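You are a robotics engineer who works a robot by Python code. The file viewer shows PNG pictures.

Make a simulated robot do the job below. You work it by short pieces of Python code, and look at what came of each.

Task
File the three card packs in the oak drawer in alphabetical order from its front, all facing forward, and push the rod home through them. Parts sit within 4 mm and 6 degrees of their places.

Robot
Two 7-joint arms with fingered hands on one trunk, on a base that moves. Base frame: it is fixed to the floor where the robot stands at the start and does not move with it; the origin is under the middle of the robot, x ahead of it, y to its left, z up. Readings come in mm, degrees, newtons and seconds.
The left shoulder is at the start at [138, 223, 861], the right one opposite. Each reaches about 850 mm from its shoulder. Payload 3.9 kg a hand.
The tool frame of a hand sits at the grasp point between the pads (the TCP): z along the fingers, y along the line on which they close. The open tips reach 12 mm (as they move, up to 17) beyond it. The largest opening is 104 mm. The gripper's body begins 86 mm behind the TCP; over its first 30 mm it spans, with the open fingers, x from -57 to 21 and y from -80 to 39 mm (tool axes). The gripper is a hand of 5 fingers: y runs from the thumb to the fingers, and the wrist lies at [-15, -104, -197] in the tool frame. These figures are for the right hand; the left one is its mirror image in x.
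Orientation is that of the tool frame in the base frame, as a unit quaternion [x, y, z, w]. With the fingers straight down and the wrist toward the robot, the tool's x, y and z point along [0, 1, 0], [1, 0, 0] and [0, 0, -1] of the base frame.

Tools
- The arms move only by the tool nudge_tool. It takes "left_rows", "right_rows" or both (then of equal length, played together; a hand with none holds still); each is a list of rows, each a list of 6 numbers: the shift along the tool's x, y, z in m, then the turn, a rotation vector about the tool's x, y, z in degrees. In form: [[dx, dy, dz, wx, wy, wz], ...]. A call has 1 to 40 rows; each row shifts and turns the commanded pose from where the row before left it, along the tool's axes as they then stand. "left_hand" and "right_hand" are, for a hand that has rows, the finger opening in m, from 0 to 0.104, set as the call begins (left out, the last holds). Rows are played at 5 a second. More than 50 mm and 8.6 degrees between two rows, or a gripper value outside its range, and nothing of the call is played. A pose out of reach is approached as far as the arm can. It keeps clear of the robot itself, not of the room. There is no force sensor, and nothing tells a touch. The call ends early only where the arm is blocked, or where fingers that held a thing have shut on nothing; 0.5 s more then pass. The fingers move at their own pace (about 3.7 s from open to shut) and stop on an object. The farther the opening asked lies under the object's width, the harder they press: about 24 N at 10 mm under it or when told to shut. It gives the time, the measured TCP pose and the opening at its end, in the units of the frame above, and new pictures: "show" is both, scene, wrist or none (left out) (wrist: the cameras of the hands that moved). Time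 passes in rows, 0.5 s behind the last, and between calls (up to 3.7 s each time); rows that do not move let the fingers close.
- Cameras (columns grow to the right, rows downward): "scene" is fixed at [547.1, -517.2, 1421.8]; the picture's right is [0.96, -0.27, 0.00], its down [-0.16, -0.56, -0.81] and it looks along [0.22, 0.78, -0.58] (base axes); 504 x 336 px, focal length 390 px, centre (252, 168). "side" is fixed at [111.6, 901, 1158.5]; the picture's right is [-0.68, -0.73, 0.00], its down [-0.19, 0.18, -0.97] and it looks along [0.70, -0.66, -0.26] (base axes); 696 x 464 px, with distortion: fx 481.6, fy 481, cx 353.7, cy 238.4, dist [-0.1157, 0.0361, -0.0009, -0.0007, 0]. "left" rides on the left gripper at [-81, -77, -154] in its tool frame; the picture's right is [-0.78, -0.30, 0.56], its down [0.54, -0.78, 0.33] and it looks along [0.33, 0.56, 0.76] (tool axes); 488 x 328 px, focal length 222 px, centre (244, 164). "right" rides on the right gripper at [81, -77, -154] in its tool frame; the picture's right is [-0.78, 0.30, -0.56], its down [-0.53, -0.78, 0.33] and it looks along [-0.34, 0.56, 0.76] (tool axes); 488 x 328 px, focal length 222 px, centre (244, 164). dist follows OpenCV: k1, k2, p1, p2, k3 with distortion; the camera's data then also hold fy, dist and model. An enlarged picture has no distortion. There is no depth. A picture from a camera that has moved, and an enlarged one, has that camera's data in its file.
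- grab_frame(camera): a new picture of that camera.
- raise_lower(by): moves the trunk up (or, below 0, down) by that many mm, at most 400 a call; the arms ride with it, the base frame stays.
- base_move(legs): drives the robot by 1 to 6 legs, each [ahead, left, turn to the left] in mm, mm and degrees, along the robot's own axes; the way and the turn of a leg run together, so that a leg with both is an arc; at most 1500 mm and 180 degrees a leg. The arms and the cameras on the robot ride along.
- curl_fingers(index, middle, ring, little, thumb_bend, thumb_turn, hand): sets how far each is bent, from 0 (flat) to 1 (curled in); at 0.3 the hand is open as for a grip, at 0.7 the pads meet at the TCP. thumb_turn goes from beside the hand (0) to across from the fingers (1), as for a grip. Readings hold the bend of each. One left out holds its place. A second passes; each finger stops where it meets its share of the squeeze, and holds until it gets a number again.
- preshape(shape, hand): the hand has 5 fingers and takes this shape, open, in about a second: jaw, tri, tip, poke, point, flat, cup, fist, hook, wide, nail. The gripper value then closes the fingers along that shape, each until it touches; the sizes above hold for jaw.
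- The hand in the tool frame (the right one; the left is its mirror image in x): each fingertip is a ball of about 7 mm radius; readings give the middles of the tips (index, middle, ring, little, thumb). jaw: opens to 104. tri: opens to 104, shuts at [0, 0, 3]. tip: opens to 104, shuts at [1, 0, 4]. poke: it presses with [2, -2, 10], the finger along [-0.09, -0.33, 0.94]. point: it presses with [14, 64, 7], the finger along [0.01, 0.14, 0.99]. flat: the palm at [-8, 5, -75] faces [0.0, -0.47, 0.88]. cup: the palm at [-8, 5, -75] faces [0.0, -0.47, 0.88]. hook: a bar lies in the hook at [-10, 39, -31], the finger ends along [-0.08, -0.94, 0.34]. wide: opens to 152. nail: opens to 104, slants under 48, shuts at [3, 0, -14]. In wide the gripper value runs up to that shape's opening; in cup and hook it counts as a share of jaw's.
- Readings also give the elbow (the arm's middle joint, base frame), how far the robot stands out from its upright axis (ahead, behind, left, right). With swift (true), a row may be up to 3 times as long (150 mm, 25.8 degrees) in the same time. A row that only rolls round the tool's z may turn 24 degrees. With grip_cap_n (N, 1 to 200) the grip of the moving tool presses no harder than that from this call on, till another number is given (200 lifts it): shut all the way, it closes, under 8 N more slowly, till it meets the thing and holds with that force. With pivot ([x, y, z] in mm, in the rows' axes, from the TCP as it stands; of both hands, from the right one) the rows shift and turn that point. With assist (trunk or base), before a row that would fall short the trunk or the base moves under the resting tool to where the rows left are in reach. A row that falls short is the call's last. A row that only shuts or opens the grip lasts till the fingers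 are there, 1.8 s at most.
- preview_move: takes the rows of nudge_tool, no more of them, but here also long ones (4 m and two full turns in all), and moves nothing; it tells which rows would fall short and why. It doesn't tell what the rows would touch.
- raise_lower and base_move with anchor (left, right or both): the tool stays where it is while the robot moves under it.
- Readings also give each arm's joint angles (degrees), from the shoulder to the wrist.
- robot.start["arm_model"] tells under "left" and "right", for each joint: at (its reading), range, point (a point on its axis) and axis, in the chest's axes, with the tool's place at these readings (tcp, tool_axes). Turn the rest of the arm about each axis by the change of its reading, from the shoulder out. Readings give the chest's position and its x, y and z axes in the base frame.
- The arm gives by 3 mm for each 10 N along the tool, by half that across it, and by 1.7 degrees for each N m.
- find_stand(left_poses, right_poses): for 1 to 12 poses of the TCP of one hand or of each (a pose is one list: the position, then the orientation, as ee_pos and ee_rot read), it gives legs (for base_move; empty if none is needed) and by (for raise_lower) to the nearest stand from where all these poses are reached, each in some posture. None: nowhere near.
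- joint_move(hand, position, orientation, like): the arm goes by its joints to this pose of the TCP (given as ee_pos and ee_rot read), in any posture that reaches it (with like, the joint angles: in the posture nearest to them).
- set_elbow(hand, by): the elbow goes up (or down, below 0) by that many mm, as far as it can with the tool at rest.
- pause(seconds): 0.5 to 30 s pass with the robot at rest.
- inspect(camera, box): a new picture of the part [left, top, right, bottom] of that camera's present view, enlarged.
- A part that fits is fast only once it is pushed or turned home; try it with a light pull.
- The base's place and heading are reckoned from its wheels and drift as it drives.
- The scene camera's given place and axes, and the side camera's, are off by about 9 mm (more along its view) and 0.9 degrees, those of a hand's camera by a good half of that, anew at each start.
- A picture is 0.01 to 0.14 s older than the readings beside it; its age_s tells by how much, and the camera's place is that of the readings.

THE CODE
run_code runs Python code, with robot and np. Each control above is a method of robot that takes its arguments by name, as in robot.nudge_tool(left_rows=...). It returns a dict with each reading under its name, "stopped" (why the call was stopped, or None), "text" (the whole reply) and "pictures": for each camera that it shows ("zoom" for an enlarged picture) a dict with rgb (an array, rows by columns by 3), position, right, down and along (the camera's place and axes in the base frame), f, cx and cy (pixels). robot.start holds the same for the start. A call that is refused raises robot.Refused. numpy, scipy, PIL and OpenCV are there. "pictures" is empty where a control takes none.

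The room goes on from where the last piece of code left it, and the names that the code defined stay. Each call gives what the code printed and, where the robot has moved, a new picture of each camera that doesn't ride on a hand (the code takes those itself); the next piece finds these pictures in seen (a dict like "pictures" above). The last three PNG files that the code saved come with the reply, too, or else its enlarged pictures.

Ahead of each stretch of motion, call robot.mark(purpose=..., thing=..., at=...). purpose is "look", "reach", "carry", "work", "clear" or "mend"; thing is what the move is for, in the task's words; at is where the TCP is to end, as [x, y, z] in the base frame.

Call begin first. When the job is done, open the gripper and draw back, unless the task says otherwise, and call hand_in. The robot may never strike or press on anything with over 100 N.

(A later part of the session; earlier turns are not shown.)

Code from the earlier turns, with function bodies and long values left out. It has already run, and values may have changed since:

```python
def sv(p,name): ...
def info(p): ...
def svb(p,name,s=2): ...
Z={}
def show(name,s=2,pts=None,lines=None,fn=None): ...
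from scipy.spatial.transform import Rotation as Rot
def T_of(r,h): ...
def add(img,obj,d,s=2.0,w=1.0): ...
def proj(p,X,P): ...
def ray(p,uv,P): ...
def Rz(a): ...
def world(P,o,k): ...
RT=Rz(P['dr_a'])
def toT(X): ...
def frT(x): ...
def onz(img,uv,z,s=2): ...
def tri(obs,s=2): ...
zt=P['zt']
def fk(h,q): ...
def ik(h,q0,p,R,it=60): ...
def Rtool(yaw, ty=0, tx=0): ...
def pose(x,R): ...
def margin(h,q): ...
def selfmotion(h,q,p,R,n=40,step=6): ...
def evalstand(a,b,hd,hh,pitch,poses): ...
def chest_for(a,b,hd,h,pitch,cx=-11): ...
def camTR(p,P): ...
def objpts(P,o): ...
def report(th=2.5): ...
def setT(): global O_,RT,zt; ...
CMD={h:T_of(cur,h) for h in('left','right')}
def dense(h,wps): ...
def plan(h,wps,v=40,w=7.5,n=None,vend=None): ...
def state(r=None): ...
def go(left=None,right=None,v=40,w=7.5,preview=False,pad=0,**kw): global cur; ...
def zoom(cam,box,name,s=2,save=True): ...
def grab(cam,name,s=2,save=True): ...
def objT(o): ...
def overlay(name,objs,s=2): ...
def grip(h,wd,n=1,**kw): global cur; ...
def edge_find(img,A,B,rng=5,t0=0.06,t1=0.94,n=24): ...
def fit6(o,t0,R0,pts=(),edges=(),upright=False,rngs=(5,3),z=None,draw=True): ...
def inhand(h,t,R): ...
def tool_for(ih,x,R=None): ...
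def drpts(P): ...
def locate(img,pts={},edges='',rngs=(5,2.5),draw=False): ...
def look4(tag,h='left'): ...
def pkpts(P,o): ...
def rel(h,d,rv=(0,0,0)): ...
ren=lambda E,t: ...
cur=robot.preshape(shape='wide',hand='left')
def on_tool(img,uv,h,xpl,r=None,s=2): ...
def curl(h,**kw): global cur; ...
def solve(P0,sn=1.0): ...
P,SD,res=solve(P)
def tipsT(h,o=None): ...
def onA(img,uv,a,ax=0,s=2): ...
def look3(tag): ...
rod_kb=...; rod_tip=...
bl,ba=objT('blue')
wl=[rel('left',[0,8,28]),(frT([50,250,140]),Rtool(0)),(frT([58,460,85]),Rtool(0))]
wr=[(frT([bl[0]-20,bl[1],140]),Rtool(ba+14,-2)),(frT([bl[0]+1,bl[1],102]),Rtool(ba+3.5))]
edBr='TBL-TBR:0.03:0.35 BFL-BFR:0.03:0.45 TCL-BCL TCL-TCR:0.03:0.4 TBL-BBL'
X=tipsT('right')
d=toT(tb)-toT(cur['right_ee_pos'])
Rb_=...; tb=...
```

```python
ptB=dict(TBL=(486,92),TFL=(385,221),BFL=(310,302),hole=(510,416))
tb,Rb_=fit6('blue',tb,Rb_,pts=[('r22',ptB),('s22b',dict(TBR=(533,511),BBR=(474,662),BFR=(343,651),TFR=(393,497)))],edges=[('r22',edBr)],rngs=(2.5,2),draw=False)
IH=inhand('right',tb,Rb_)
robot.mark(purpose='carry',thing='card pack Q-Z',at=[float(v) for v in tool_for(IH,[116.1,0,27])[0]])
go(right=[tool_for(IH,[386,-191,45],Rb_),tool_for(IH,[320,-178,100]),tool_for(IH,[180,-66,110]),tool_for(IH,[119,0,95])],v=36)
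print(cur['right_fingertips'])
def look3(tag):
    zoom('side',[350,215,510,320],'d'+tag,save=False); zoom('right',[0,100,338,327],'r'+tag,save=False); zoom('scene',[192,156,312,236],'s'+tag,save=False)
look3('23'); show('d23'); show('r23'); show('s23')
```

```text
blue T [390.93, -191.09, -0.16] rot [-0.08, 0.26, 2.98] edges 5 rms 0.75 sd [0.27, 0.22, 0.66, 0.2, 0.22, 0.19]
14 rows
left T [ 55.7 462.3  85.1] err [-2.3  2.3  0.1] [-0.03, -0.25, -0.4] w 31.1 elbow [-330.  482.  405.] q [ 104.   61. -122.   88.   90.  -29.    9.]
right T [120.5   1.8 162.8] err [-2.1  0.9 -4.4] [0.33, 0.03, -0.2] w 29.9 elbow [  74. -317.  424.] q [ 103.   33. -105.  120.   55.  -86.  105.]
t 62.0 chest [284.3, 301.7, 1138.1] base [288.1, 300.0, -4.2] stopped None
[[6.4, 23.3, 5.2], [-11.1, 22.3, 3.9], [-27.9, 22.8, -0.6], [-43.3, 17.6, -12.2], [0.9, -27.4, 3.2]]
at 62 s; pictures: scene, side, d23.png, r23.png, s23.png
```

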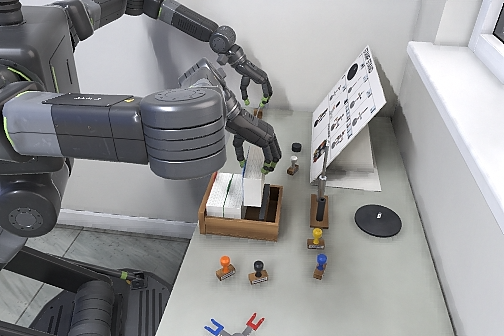

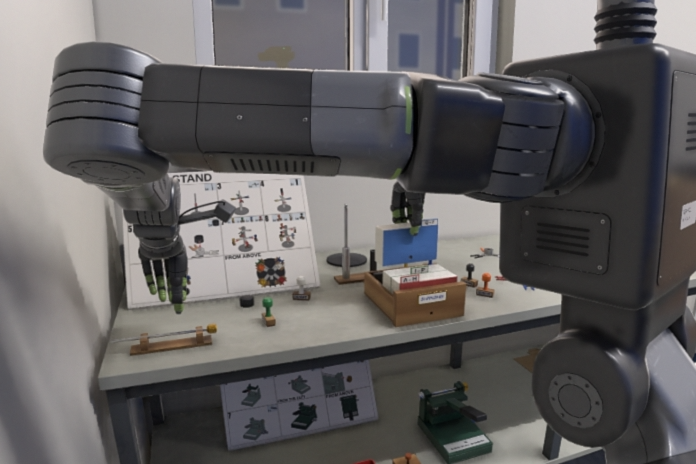

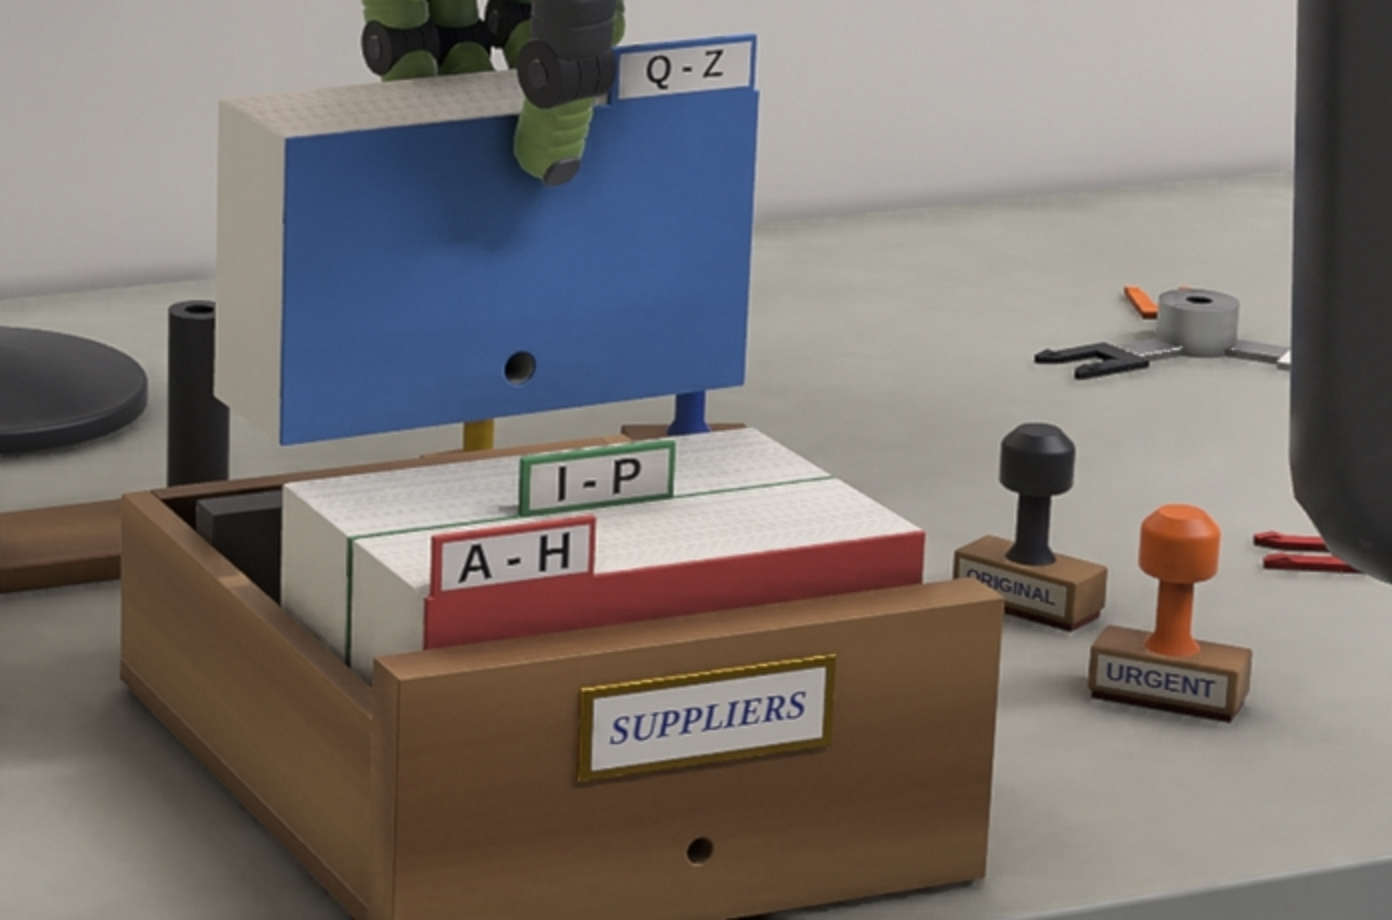

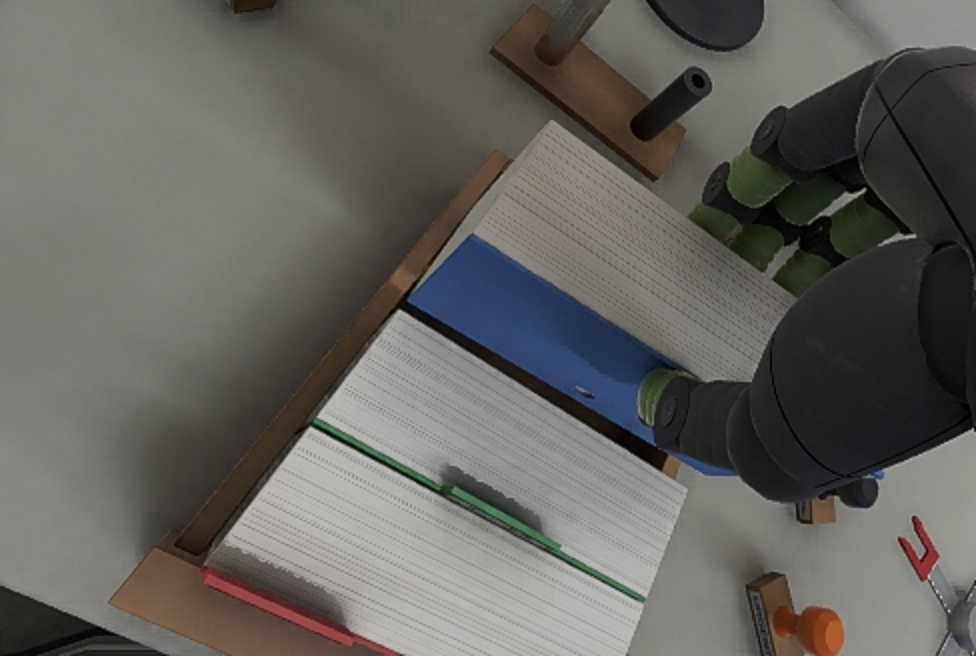

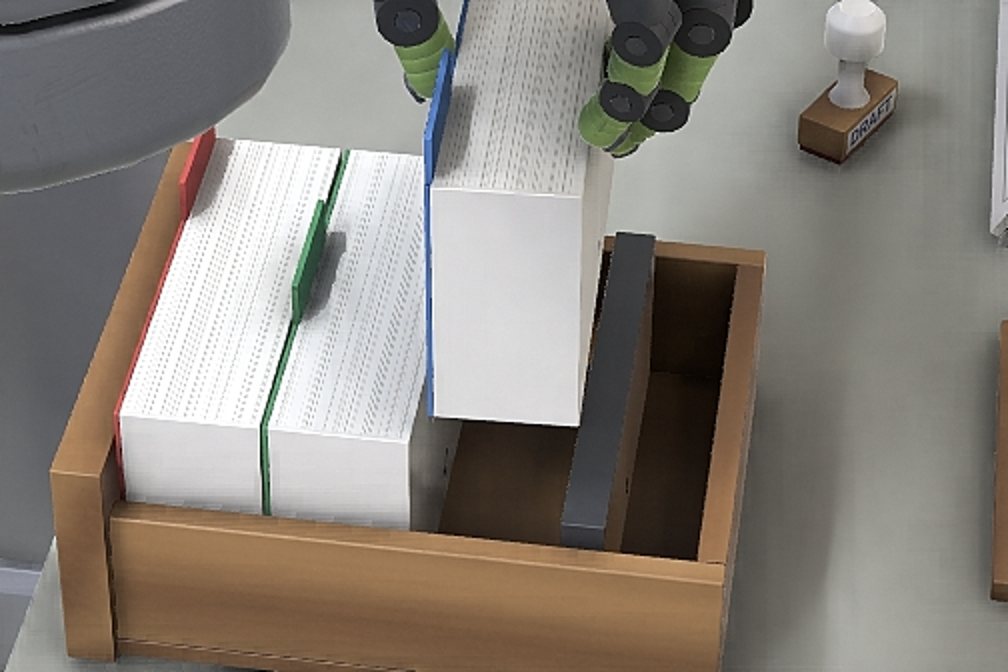

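```python
edB=[('d','TFL-BFL TFR-BFR BFL-BFR TFL-TFR:0.03:0.4'),('s','BCR-BBR TCR-BCR BBR-BBL:0.03:0.6')]
tb,Rb_=fit6('blue',frT([117,0,91]),RT,pts=[('d23',dict(TFL=(285,139),TFR=(759,91),BFL=(280,444),BFR=(745,384),hole=(520,368))),('s23',dict(BFR=(428,416),BBR=(579,426),TBR=(582,196)))],edges=ren(edB,'23'),rngs=(2.5,2),draw=False)
tg,Rg_=fit6('green',frT([75.1,0,7.9]),RT,pts=[('s23',dict(TBR=(408,443),TFR=(262,427)))],edges=[('d23','TBL-BBL:0.05:0.3'),('s23','TCR-TCL:0.03:0.3 TCR-BCR:0.03:0.35 TCR-TBR TCL-TBL')],rngs=(2,1.5),upright=True,draw=False)
tr_,Rr_=fit6('red',frT([34.8,0.5,7.9]),RT,pts=[('s23',dict(TBR=(260,424),TFR=(115,413))),('d23',dict(TFL=(426,598),TFR=(924,532)))],edges=[('d23','TFL-TFR:0.4:0.97'),('s23','TCR-TCL:0.03:0.6 TCR-BCR:0.03:0.35 TCR-TBR TCL-TBL')],rngs=(2,1.5),upright=True,draw=False)
fit6('blue',tb,Rb_,pts=[('r23',dict(TBL=(553,120),TFL=(469,236),BFL=(407,302),hole=(584,391)))],edges=[('r23',edBr)],rngs=(2.5,2),draw=False)
fit6('green',tg,Rg_,pts=[('r23',dict(TBL=(399,309),TBR=(687,488),TFL=(311,423),TFR=(643,602)))],edges=[('r23','TBL-TBR TBR-TCR')],rngs=(2.5,2),upright=True,draw=False);
```

```text
blue T [118.79, 1.23, 93.25] rot [-0.21, -0.6, 1.66] edges 7 rms 0.59 sd [0.16, 0.26, 0.14, 0.15, 0.18, 0.16]
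green T [76.44, -4.77, 11.99] rot [0.0, 0.0, 0.1] edges 4 rms 0.33 sd [0.62, 2.39, 1.99, 30.0, 30.0, 0.45]
red T [34.36, -0.3, 8.12] rot [0.0, 0.0, 0.54] edges 5 rms 0.68 sd [0.22, 0.28, 0.15, 30.0, 30.0, 0.23]
blue T [117.28, 3.25, 95.32] rot [0.01, -0.35, 2.15] edges 5 rms 0.41 sd [0.36, 0.29, 0.91, 0.26, 0.23, 0.24]
green T [74.73, 2.42, 10.62] rot [0.0, 0.0, 0.25] edges 2 rms 0.38 sd [0.23, 0.69, 1.19, 30.0, 30.0, 0.21]
at 62 s; pictures: none, as the robot has not moved
```

```python
IH=inhand('right',frT([118.4,1.1,93]),RT@Rot.from_rotvec(np.radians([-0.1,-0.5,1.8])).as_matrix())
go(right=[tool_for(IH,[118.0,0,87]),tool_for(IH,[116.4,0,67])],v=9,w=3)
look3('24')
edB=[('d','TFL-BFL:0.03:0.7 TFR-BFR:0.03:0.7 TFL-TFR:0.03:0.4 TBL-BBL:0.45:0.95'),('s','BCR-BBR TCR-BCR:0.03:0.7 BBR-BBL:0.03:0.6 TCR-TBR')]
tb,Rb_=fit6('blue',frT([116.4,0,67]),RT,edges=ren(edB,'24'),rngs=(6,2),draw=False); show('s24'); show('r24'); zoom('scene',[236,180,290,216],'s24a')
```

```text
5 rows
left T [ 55.7 462.3  85.2] err [-2.3  2.3  0.2] [-0.03, -0.25, -0.4] w 31.1 elbow [-330.  482.  405.] q [ 104.   61. -122.   88.   90.  -29.    9.]
right T [121.   -1.7 138.7] err [-0.2 -1.2 -2.5] [-0.03, 0.21, -0.21] w 31.5 elbow [  73. -314.  408.] q [ 100.   33. -106.  119.   53.  -86.  107.]
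t 63.5 chest [284.3, 301.7, 1138.1] base [288.1, 300.0, -4.2] stopped None
blue T [118.3, 0.1, 68.62] rot [0.63, -0.21, -1.04] edges 8 rms 0.74 sd [0.2, 0.29, 0.17, 0.17, 0.21, 0.18]
at 64 s; pictures: scene, side, s24.png, r24.png, s24a.png
```

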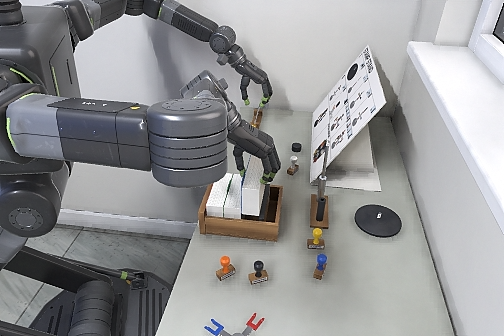

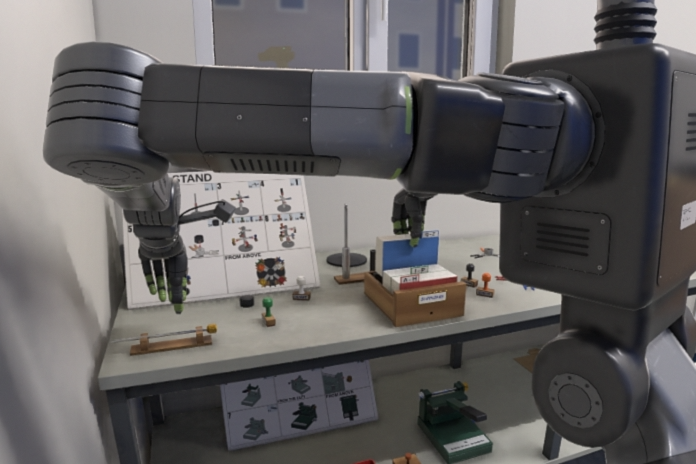

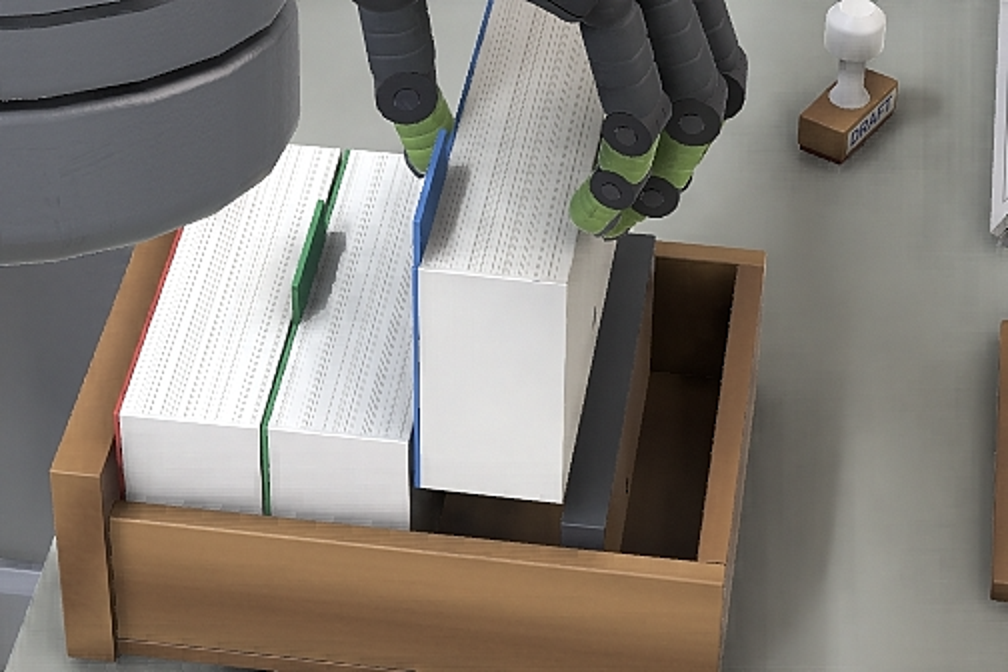

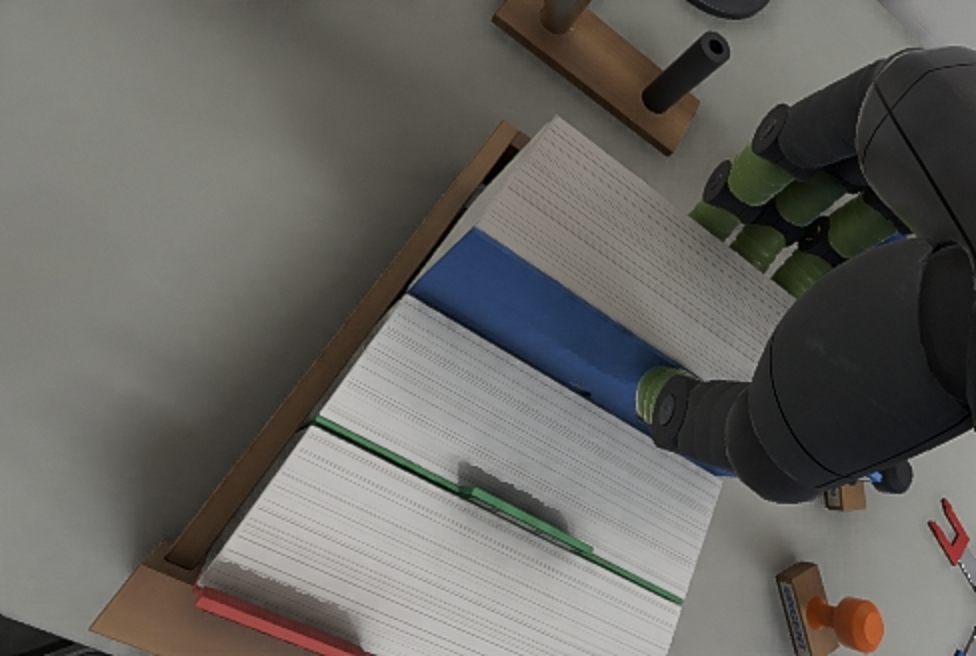

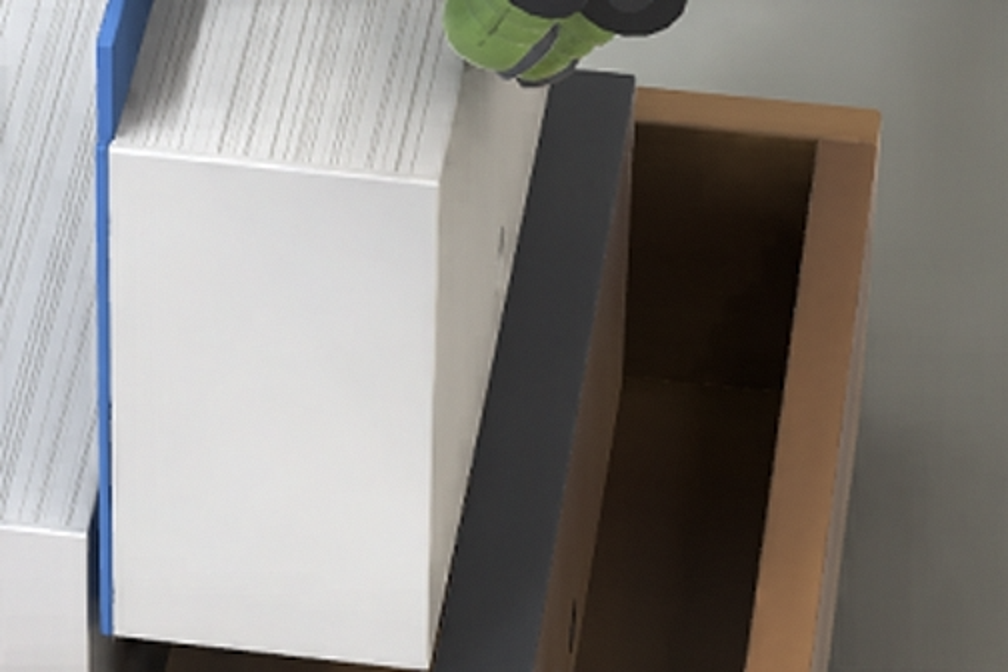

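```python
IH=inhand('right',tb,RT@Rot.from_rotvec(np.radians([0.4,-0.1,-0.9])).as_matrix())
go(right=[tool_for(IH,[116.0,0,65.0])],v=9,w=3)
look3('25')
tb,Rb_=fit6('blue',frT([116.2,0,65]),RT,edges=ren(edB,'25'),rngs=(5,2),draw=False); zoom('scene',[236,180,290,216],'s25a')
```

```text
2 rows
left T [ 55.8 462.3  85.1] err [-2.2  2.3  0.1] [-0.03, -0.25, -0.4] w 31.1 elbow [-330.  482.  405.] q [ 104.   61. -122.   88.   90.  -29.    9.]
right T [118.3  -0.5 135.5] err [-0.8 -0.5 -2.1] [0.21, 0.07, -0.44] w 31.2 elbow [  76. -311.  407.] q [ 100.   33. -106.  119.   52.  -86.  107.]
t 64.2 chest [284.4, 301.7, 1138.0] base [288.1, 300.0, -4.2] stopped None
blue T [115.85, 0.06, 65.44] rot [0.2, -0.2, -0.56] edges 8 rms 0.58 sd [0.19, 0.27, 0.16, 0.14, 0.21, 0.17]
at 64 s; pictures: scene, side, s25a.png
```

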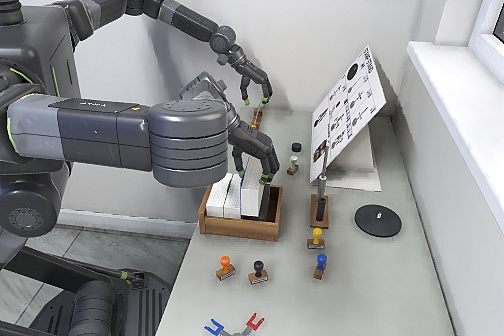

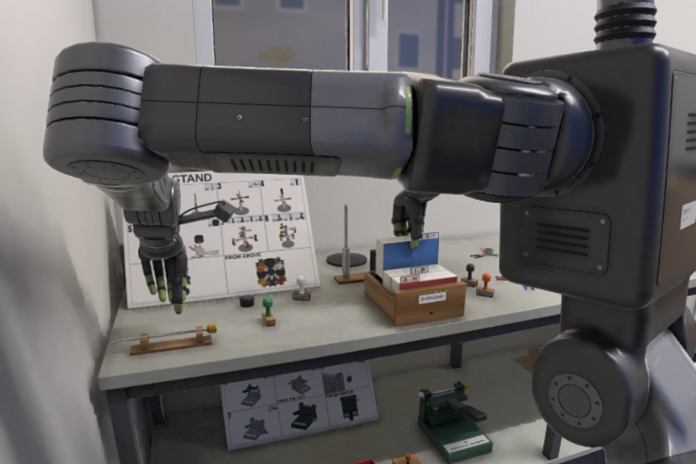

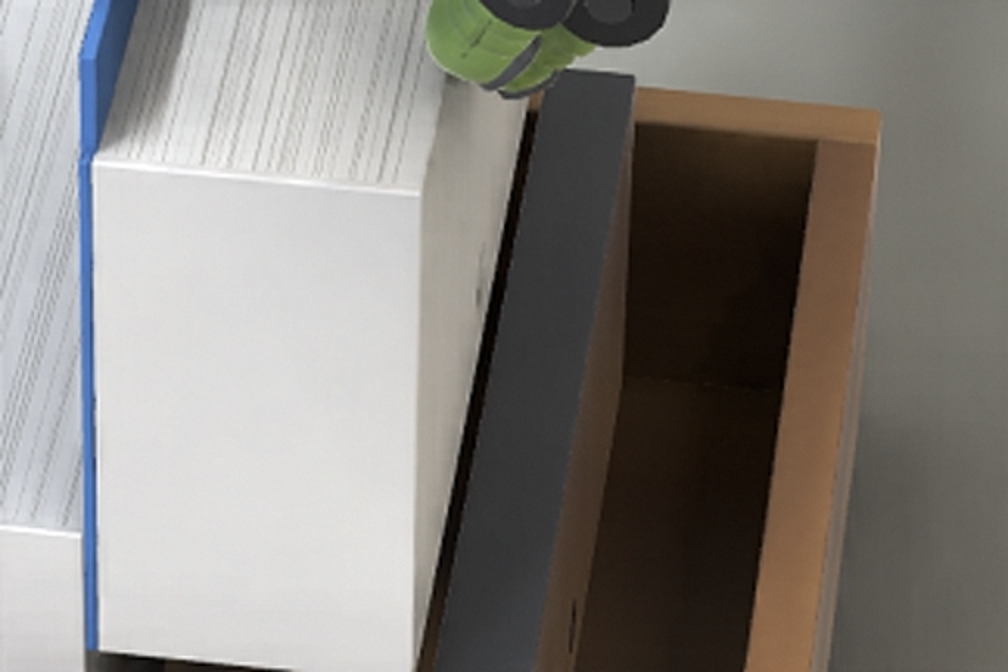

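```python
IH=inhand('right',tb,RT@Rot.from_rotvec(np.radians([0.1,-0.1,-0.4])).as_matrix())
go(right=[tool_for(IH,[115.8,0,56]),tool_for(IH,[115.9,0,27.5])],v=8,w=3)
look3('26')
edB2=[('d','TFL-BFL:0.02:0.22 TFR-BFR:0.02:0.22 TFL-TFR:0.03:0.4 TBL-BBL:0.25:0.55'),('s','TCR-BCR:0.03:0.6 TCR-TBR TCR-TCL:0.5:0.97')]
tb,Rb_=fit6('blue',frT([116,0,27.5]),RT,edges=ren(edB2,'26'),rngs=(5,2),draw=False); show('s26'); show('d26'); print(tipsT('right'))
```

```text
7 rows
left T [ 55.6 462.4  85.3] err [-2.4  2.4  0.3] [-0.03, -0.25, -0.4] w 31.1 elbow [-329.  483.  400.] q [ 104.   61. -122.   88.   90.  -30.    9.]
right T [119.7   0.8  97.5] err [ 0.5  0.7 -2.1] [-0.1, -0.05, -0.11] w 31.3 elbow [  80. -307.  388.] q [  96.   32. -110.  118.   47.  -83.  109.]
t 65.9 chest [284.8, 301.2, 1136.8] base [288.1, 300.0, -4.2] stopped None
blue T [114.4, 2.72, 27.17] rot [1.31, 0.32, 0.61] edges 7 rms 1.51 sd [0.6, 0.43, 0.23, 0.24, 0.52, 0.21]
[[141.9   8.8  93.6]
 [142.8  -8.3  93.5]
 [143.3 -24.4  97.7]
 [141.1 -40.7 109.8]
 [ 92.3  -0.9  95. ]]
at 66 s; pictures: scene, side, s26.png, d26.png
```

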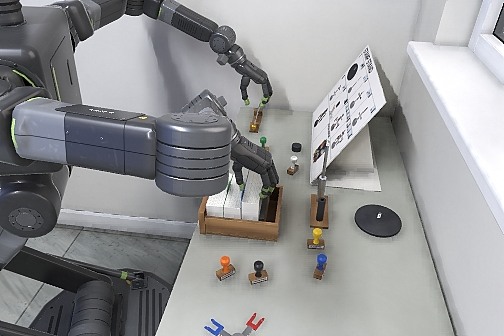

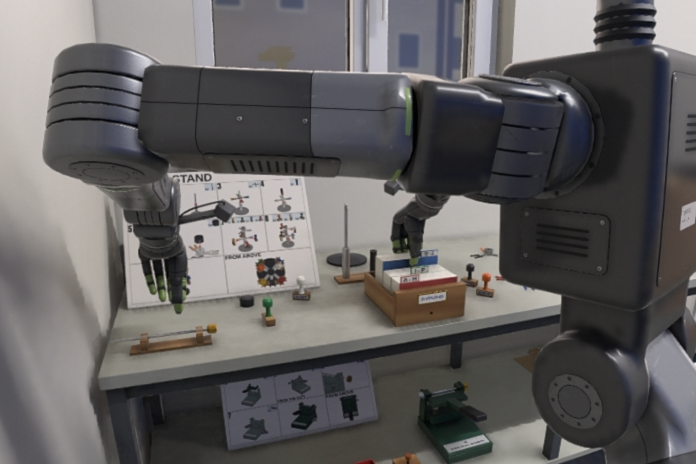

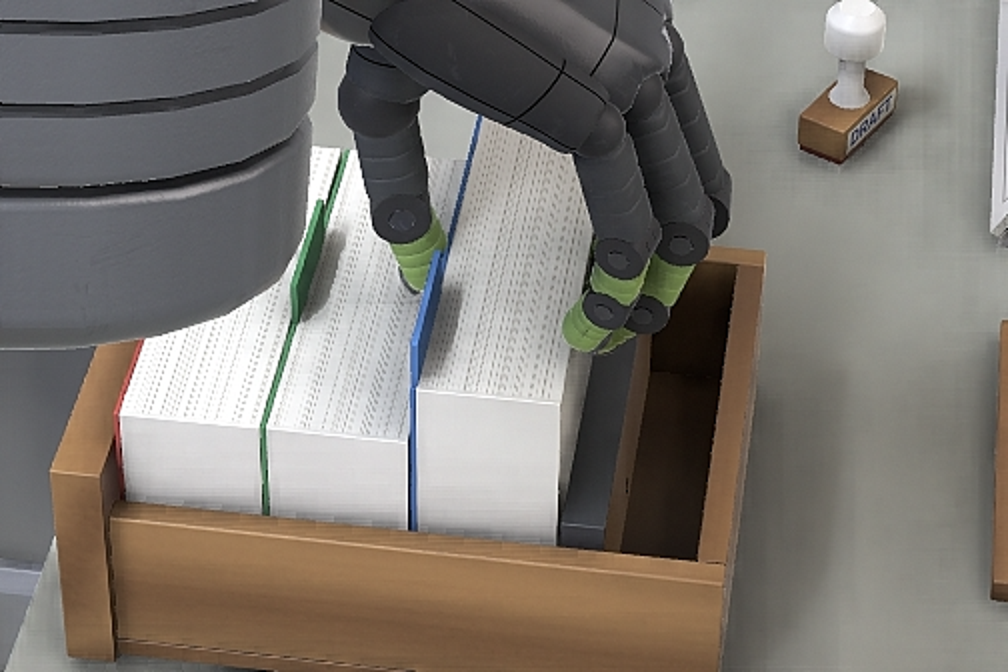

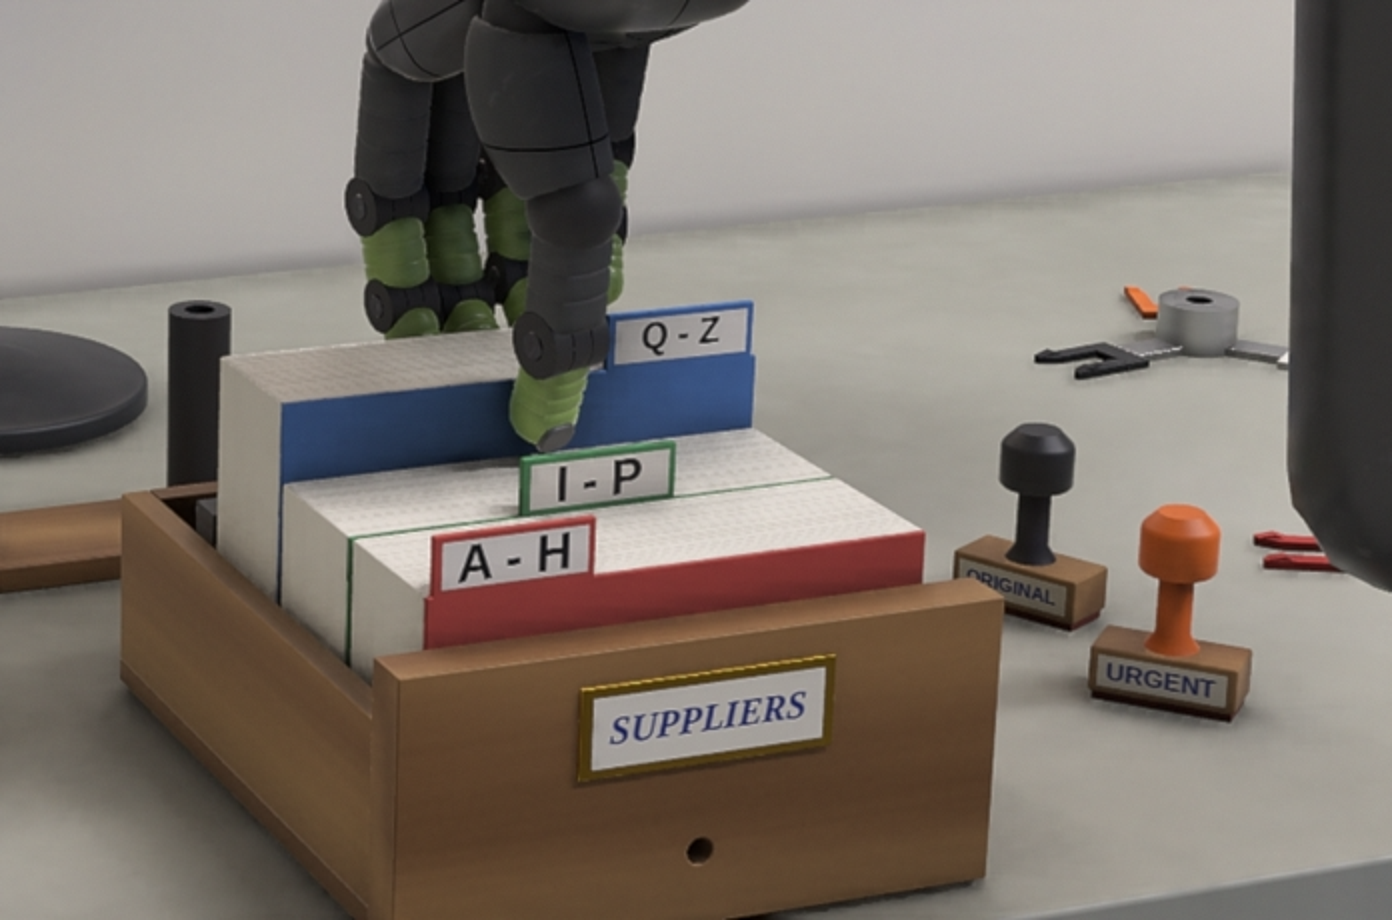

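```python
tb,Rb_=fit6('blue',frT([116,0,27.5]),RT,pts=[('d26',dict(TFL=(281,404),TFR=(756,355),TBL=(221,357))),('s26',dict(TFR=(411,389),TBR=(559,403)))],edges=ren(edB2,'26'),rngs=(2,1.5),draw=False,upright=True)
db=float(np.clip(-toT(tb)[1],-1.5,1.5))
go(right=[rel('right',[-0.3,db,-1.5])],v=30)
grip('right',0.034,2,grip_cap_n=1)
look3('27'); show('s27'); show('d27')
```

```text
blue T [116.98, 0.01, 26.94] rot [0.0, 0.0, -0.94] edges 6 rms 0.86 sd [0.2, 0.27, 0.18, 30.0, 30.0, 0.21]
1 rows
left T [ 55.7 462.3  85.1] err [-2.3  2.3  0.1] [-0.03, -0.25, -0.4] w 31.1 elbow [-329.  483.  400.] q [ 104.   61. -122.   88.   90.  -30.    9.]
right T [117.7  -0.5  96.5] err [-1.2 -0.6 -1.6] [0.06, -0.01, -0.11] w 31.5 elbow [  76. -307.  385.] q [  96.   32. -110.  118.   47.  -83.  109.]
t 66.4 chest [284.8, 301.2, 1136.8] base [288.1, 300.0, -4.2] stopped None
left T [ 55.5 462.3  85.2] err [-2.5  2.3  0.2] [-0.03, -0.25, -0.4] w 31.1 elbow [-329.  483.  400.] q [ 104.   61. -122.   88.   90.  -30.    9.]
right T [117.4  -0.3  96.6] err [-1.6 -0.4 -1.5] [0.06, -0.01, -0.11] w 34.2 elbow [  76. -307.  385.] q [  96.   32. -110.  118.   47.  -83.  109.]
t 67.4 chest [284.4, 301.3, 1136.8] base [288.1, 300.0, -4.2] stopped None
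[[5.9, 23.5, 4.1], [-10.9, 23.9, 3.9], [-27.1, 23.6, -0.3], [-43.5, 24.5, -12.2], [0.7, -27.4, 2.7]] [0.57, 0.57, 0.57, 0.58, 0.56, 1.0]
at 67 s; pictures: scene, side, s27.png, d27.png
```

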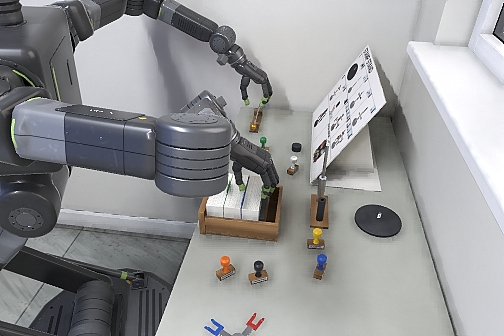

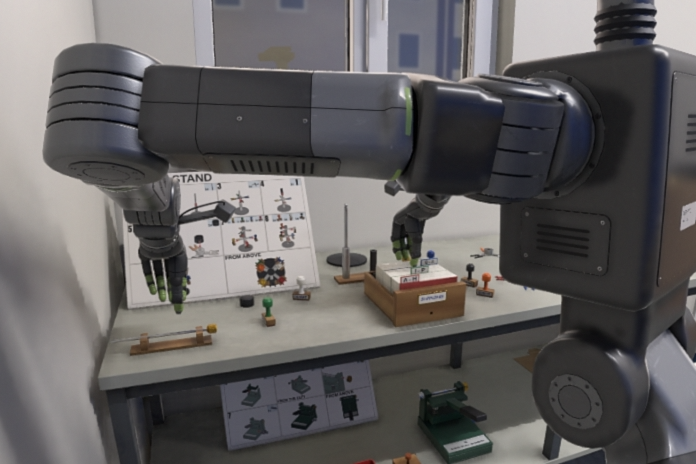

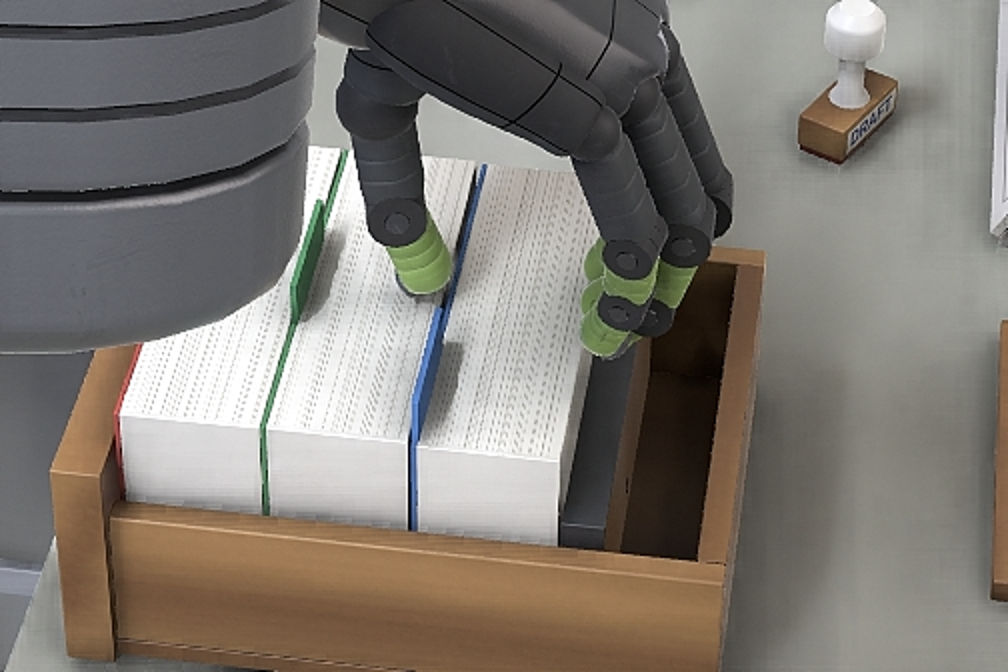

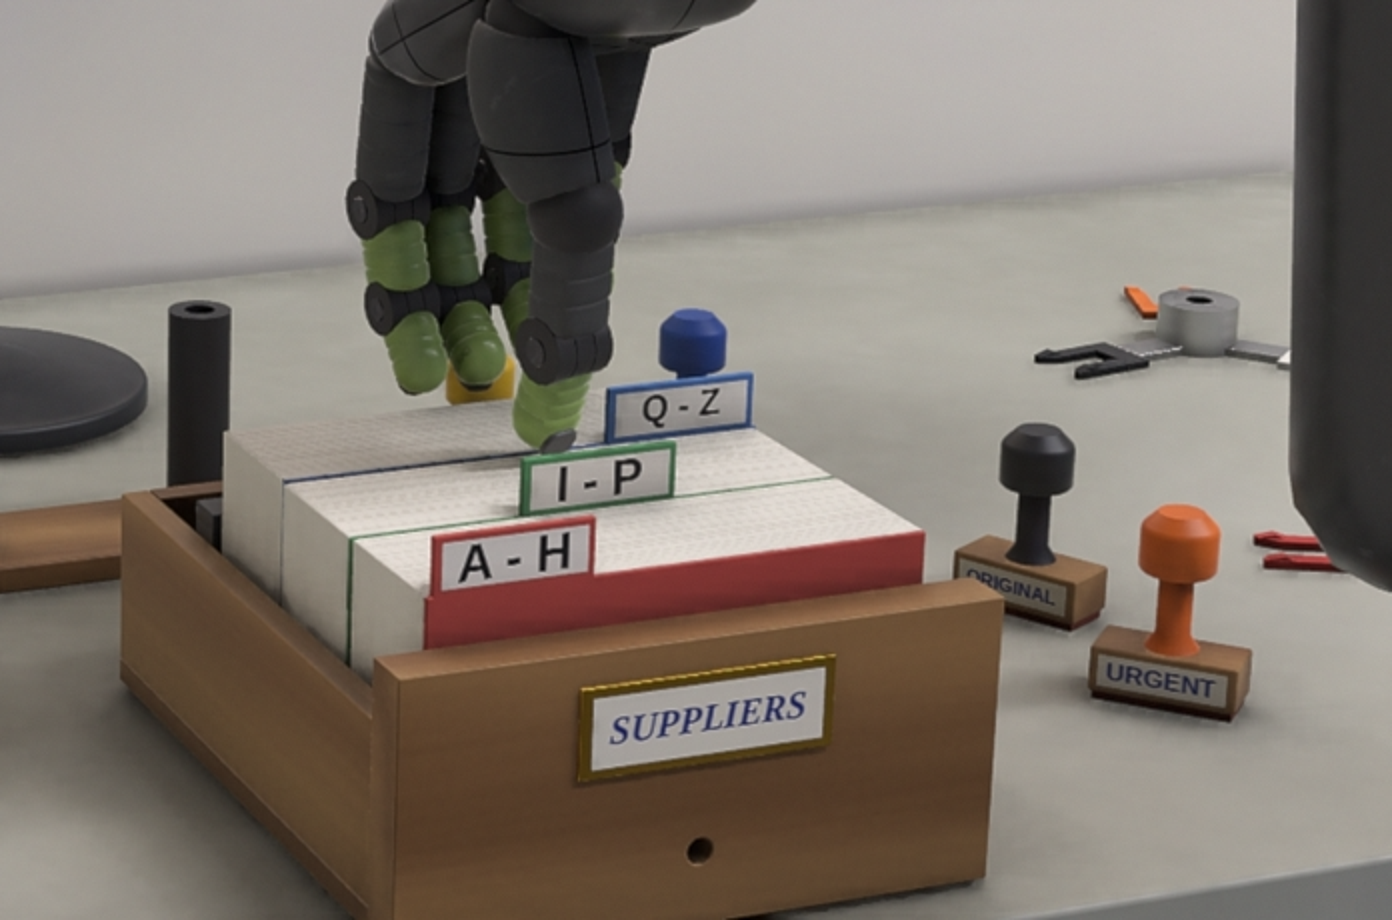

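```python
zoom('side',[106,274,230,358],'d27rod',save=False)
print([proj(Z['d27rod'],frT(x),P)*2 for x in(rod_tip,rod_kb)])
dimg=np.abs(np.asarray(Z['d27rod']['rgb']).astype(float)[330:,:]-np.asarray(Z['d_green']['rgb']).astype(float)[330:,:]).mean(); print('diff',dimg)
robot.mark(purpose='reach',thing='rod',at=[float(v) for v in frT([58.5,458,27])])
e=toT(cur['left_ee_pos'])-toT(CMD['left'][0])
go(left=[(frT(np.array([58.6,458,28.5])-e),Rtool(0))],right=[rel('right',[0,0,30]),rel('right',[14,-20,105])],left_hand=0.024,right_hand=0.06,grip_cap_n=200,v=26)
print(tipsT('left'))
zoom('side',[116,285,232,362],'d28rod'); zoom('scene',[228,88,288,128+8],'s28rod'); zoom('left',[170,110,350,260],'l28')
```

```text
[array([ 51. , 742.2]), array([1125. ,  588.4])]
diff 13.584718538166815
7 rows
left T [ 58.6 458.8  29.2] err [-2.4  3.1  0.8] [-0.03, -0.25, -0.4] w 24.3 elbow [-309.  477.  383.] q [  96.   57. -123.   84.   87.  -22.   12.]
right T [132.4 -20.4 201.7] err [-0.5 -0.4 -1.4] [0.06, -0.01, -0.11] w 59.3 elbow [  63. -343.  443.] q [ 107.   38. -102.  120.   61.  -86.  100.]
t 69.9 chest [283.3, 301.1, 1138.7] base [288.1, 300.0, -4.2] stopped None
[[ 77.7 452.7  25.7]
 [ 78.5 469.2  24.9]
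 [ 79.6 485.6  28.7]
 [ 80.4 500.1  41.5]
 [ 39.4 459.1  26. ]]
at 70 s; pictures: scene, side, d28rod.png, s28rod.png, l28.png
```

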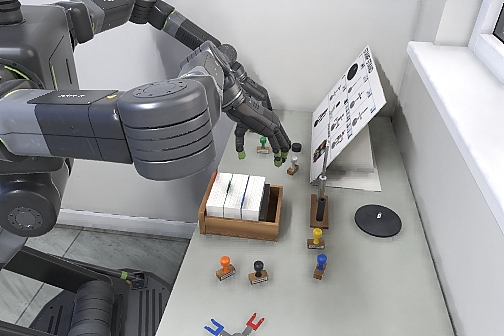

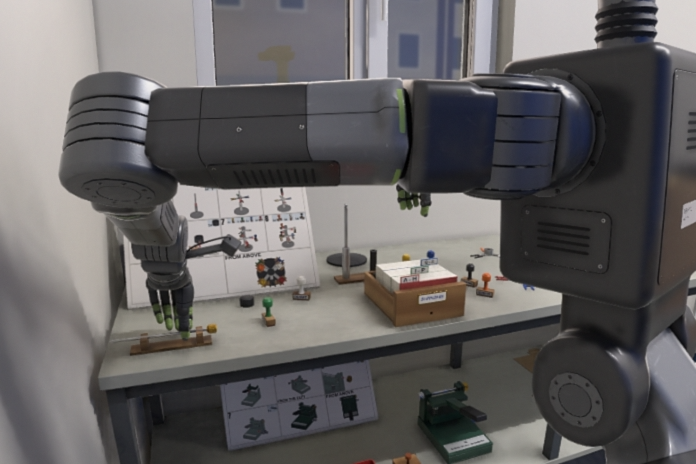

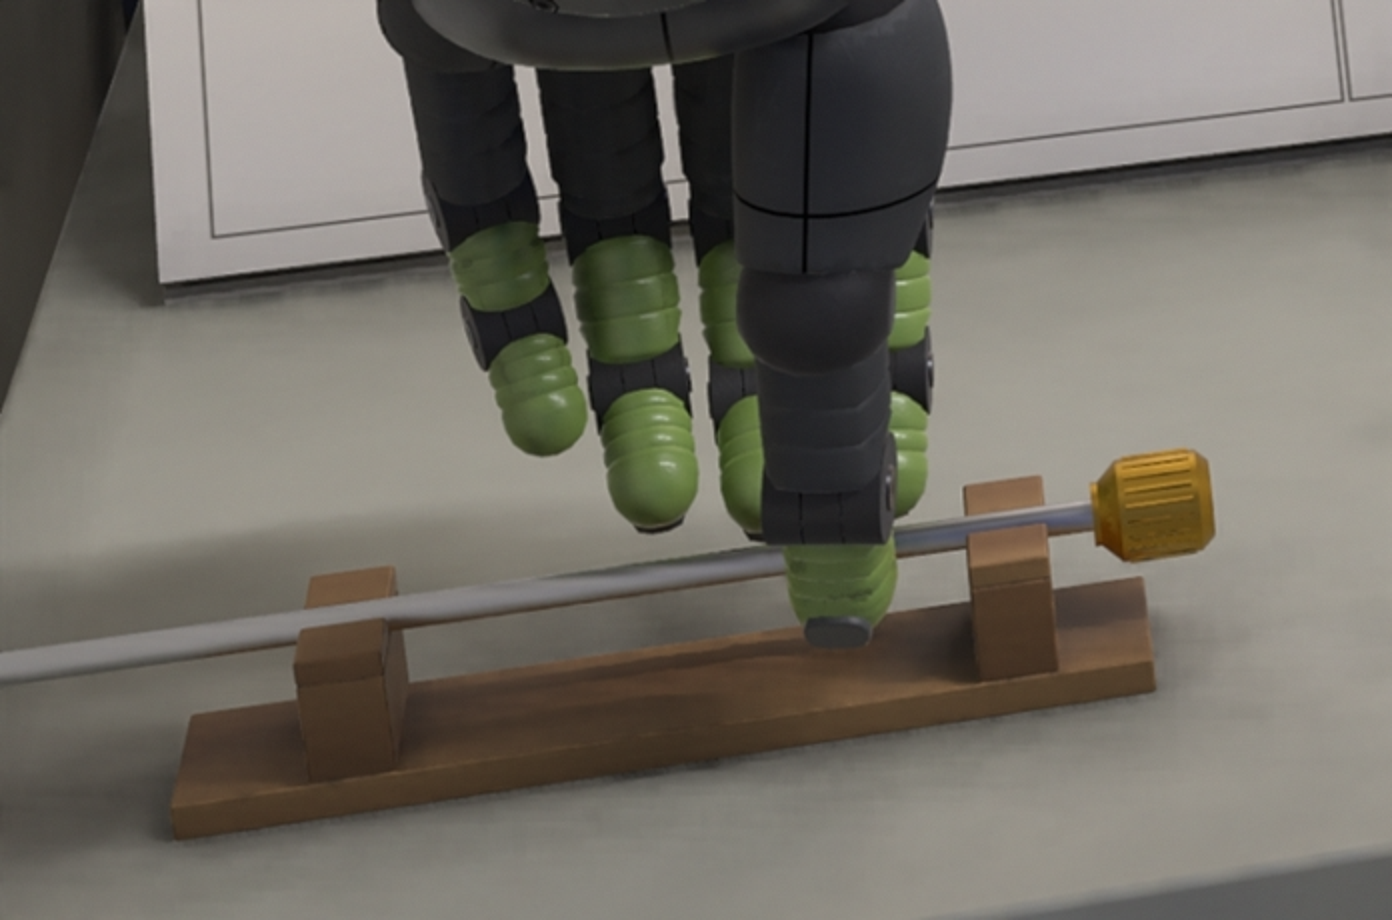

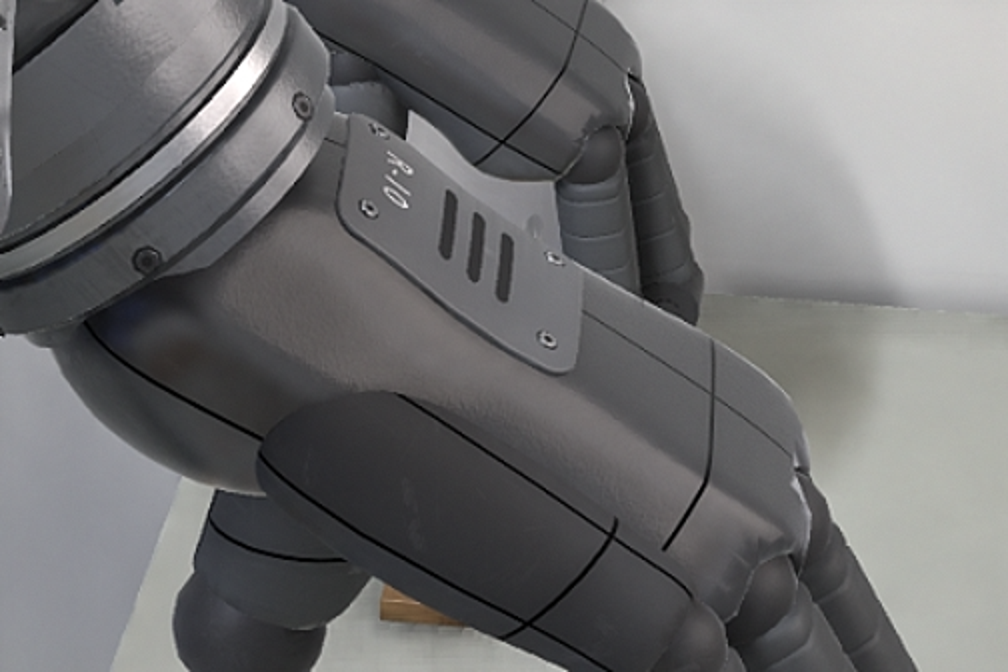

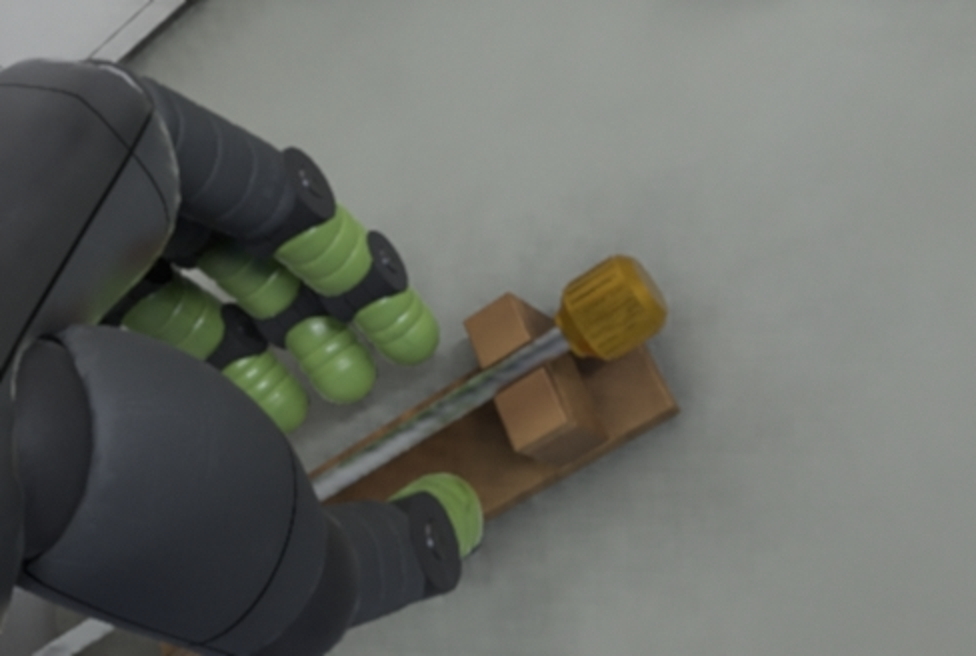

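```python
for n,o in [('ring',[('d28rod',(653,484)),('l28',(281,405))]),('middle',[('d28rod',(768,489)),('l28',(345,374))]),('knob',[('d28rod',(1162,505)),('l28',(616,307))]),('post',[('d28rod',(968,562)),('l28',(518,451))])]:
    X,e=tri(o); print(n,toT(X),e)
```

```text
ring [ 76.5 485.1  31.7] [0.4, 0.4]
middle [ 75.7 468.8  28.8] [0.8, 0.8]
knob [ 57.7 410.9  24.8] [1.0, 1.0]
post [ 42.3 439.7  27. ] [0.5, 0.5]
at 70 s; pictures: none, as the robot has not moved
```

```python
go(left=[rel('left',[0,0,-3.4])],v=30)
grip('left',0.0,2)
print(tipsT('left'))
zoom('side',[106,280,230,362],'d29rod'); zoom('left',[170,130,350,270],'l29')
```

```text
1 rows
left T [ 60.3 457.9  27.6] err [-0.7  2.2  2.6] [-0.03, -0.25, -0.4] w 24.3 elbow [-306.  476.  381.] q [  96.   57. -123.   84.   87.  -22.   12.]
right T [132.4 -20.5 201.6] err [-0.5 -0.5 -1.5] [0.06, -0.01, -0.11] w 59.3 elbow [  63. -343.  443.] q [ 107.   38. -102.  120.   61.  -86.  100.]
t 70.6 chest [283.4, 301.1, 1138.7] base [288.1, 300.0, -4.2] stopped None
left T [ 59.6 458.2  27.9] err [-1.4  2.6  2.9] [-0.09, -0.35, -0.46] w 0.0 elbow [-306.  476.  381.] q [  96.   57. -123.   84.   87.  -22.   11.]
right T [132.4 -20.6 201.7] err [-0.5 -0.7 -1.4] [0.06, -0.01, -0.11] w 59.3 elbow [  63. -343.  443.] q [ 107.   38. -102.  120.   61.  -86.  100.]
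t 72.5 chest [283.2, 301.0, 1138.8] base [288.1, 300.0, -4.2] stopped None
[[-6.4, 6.2, 4.2], [10.1, 6.7, 3.3], [27.5, 4.6, -0.6], [41.7, 3.2, -12.2], [-1.0, -7.2, 2.0]] [0.7, 0.7, 0.71, 0.72, 0.69, 1.0]
[[ 65.8 451.8  23.7]
 [ 66.4 468.3  24.6]
 [ 64.5 485.7  28.4]
 [ 63.1 499.9  40. ]
 [ 52.4 457.3  25.8]]
at 73 s; pictures: scene, side, d29rod.png, l29.png
```

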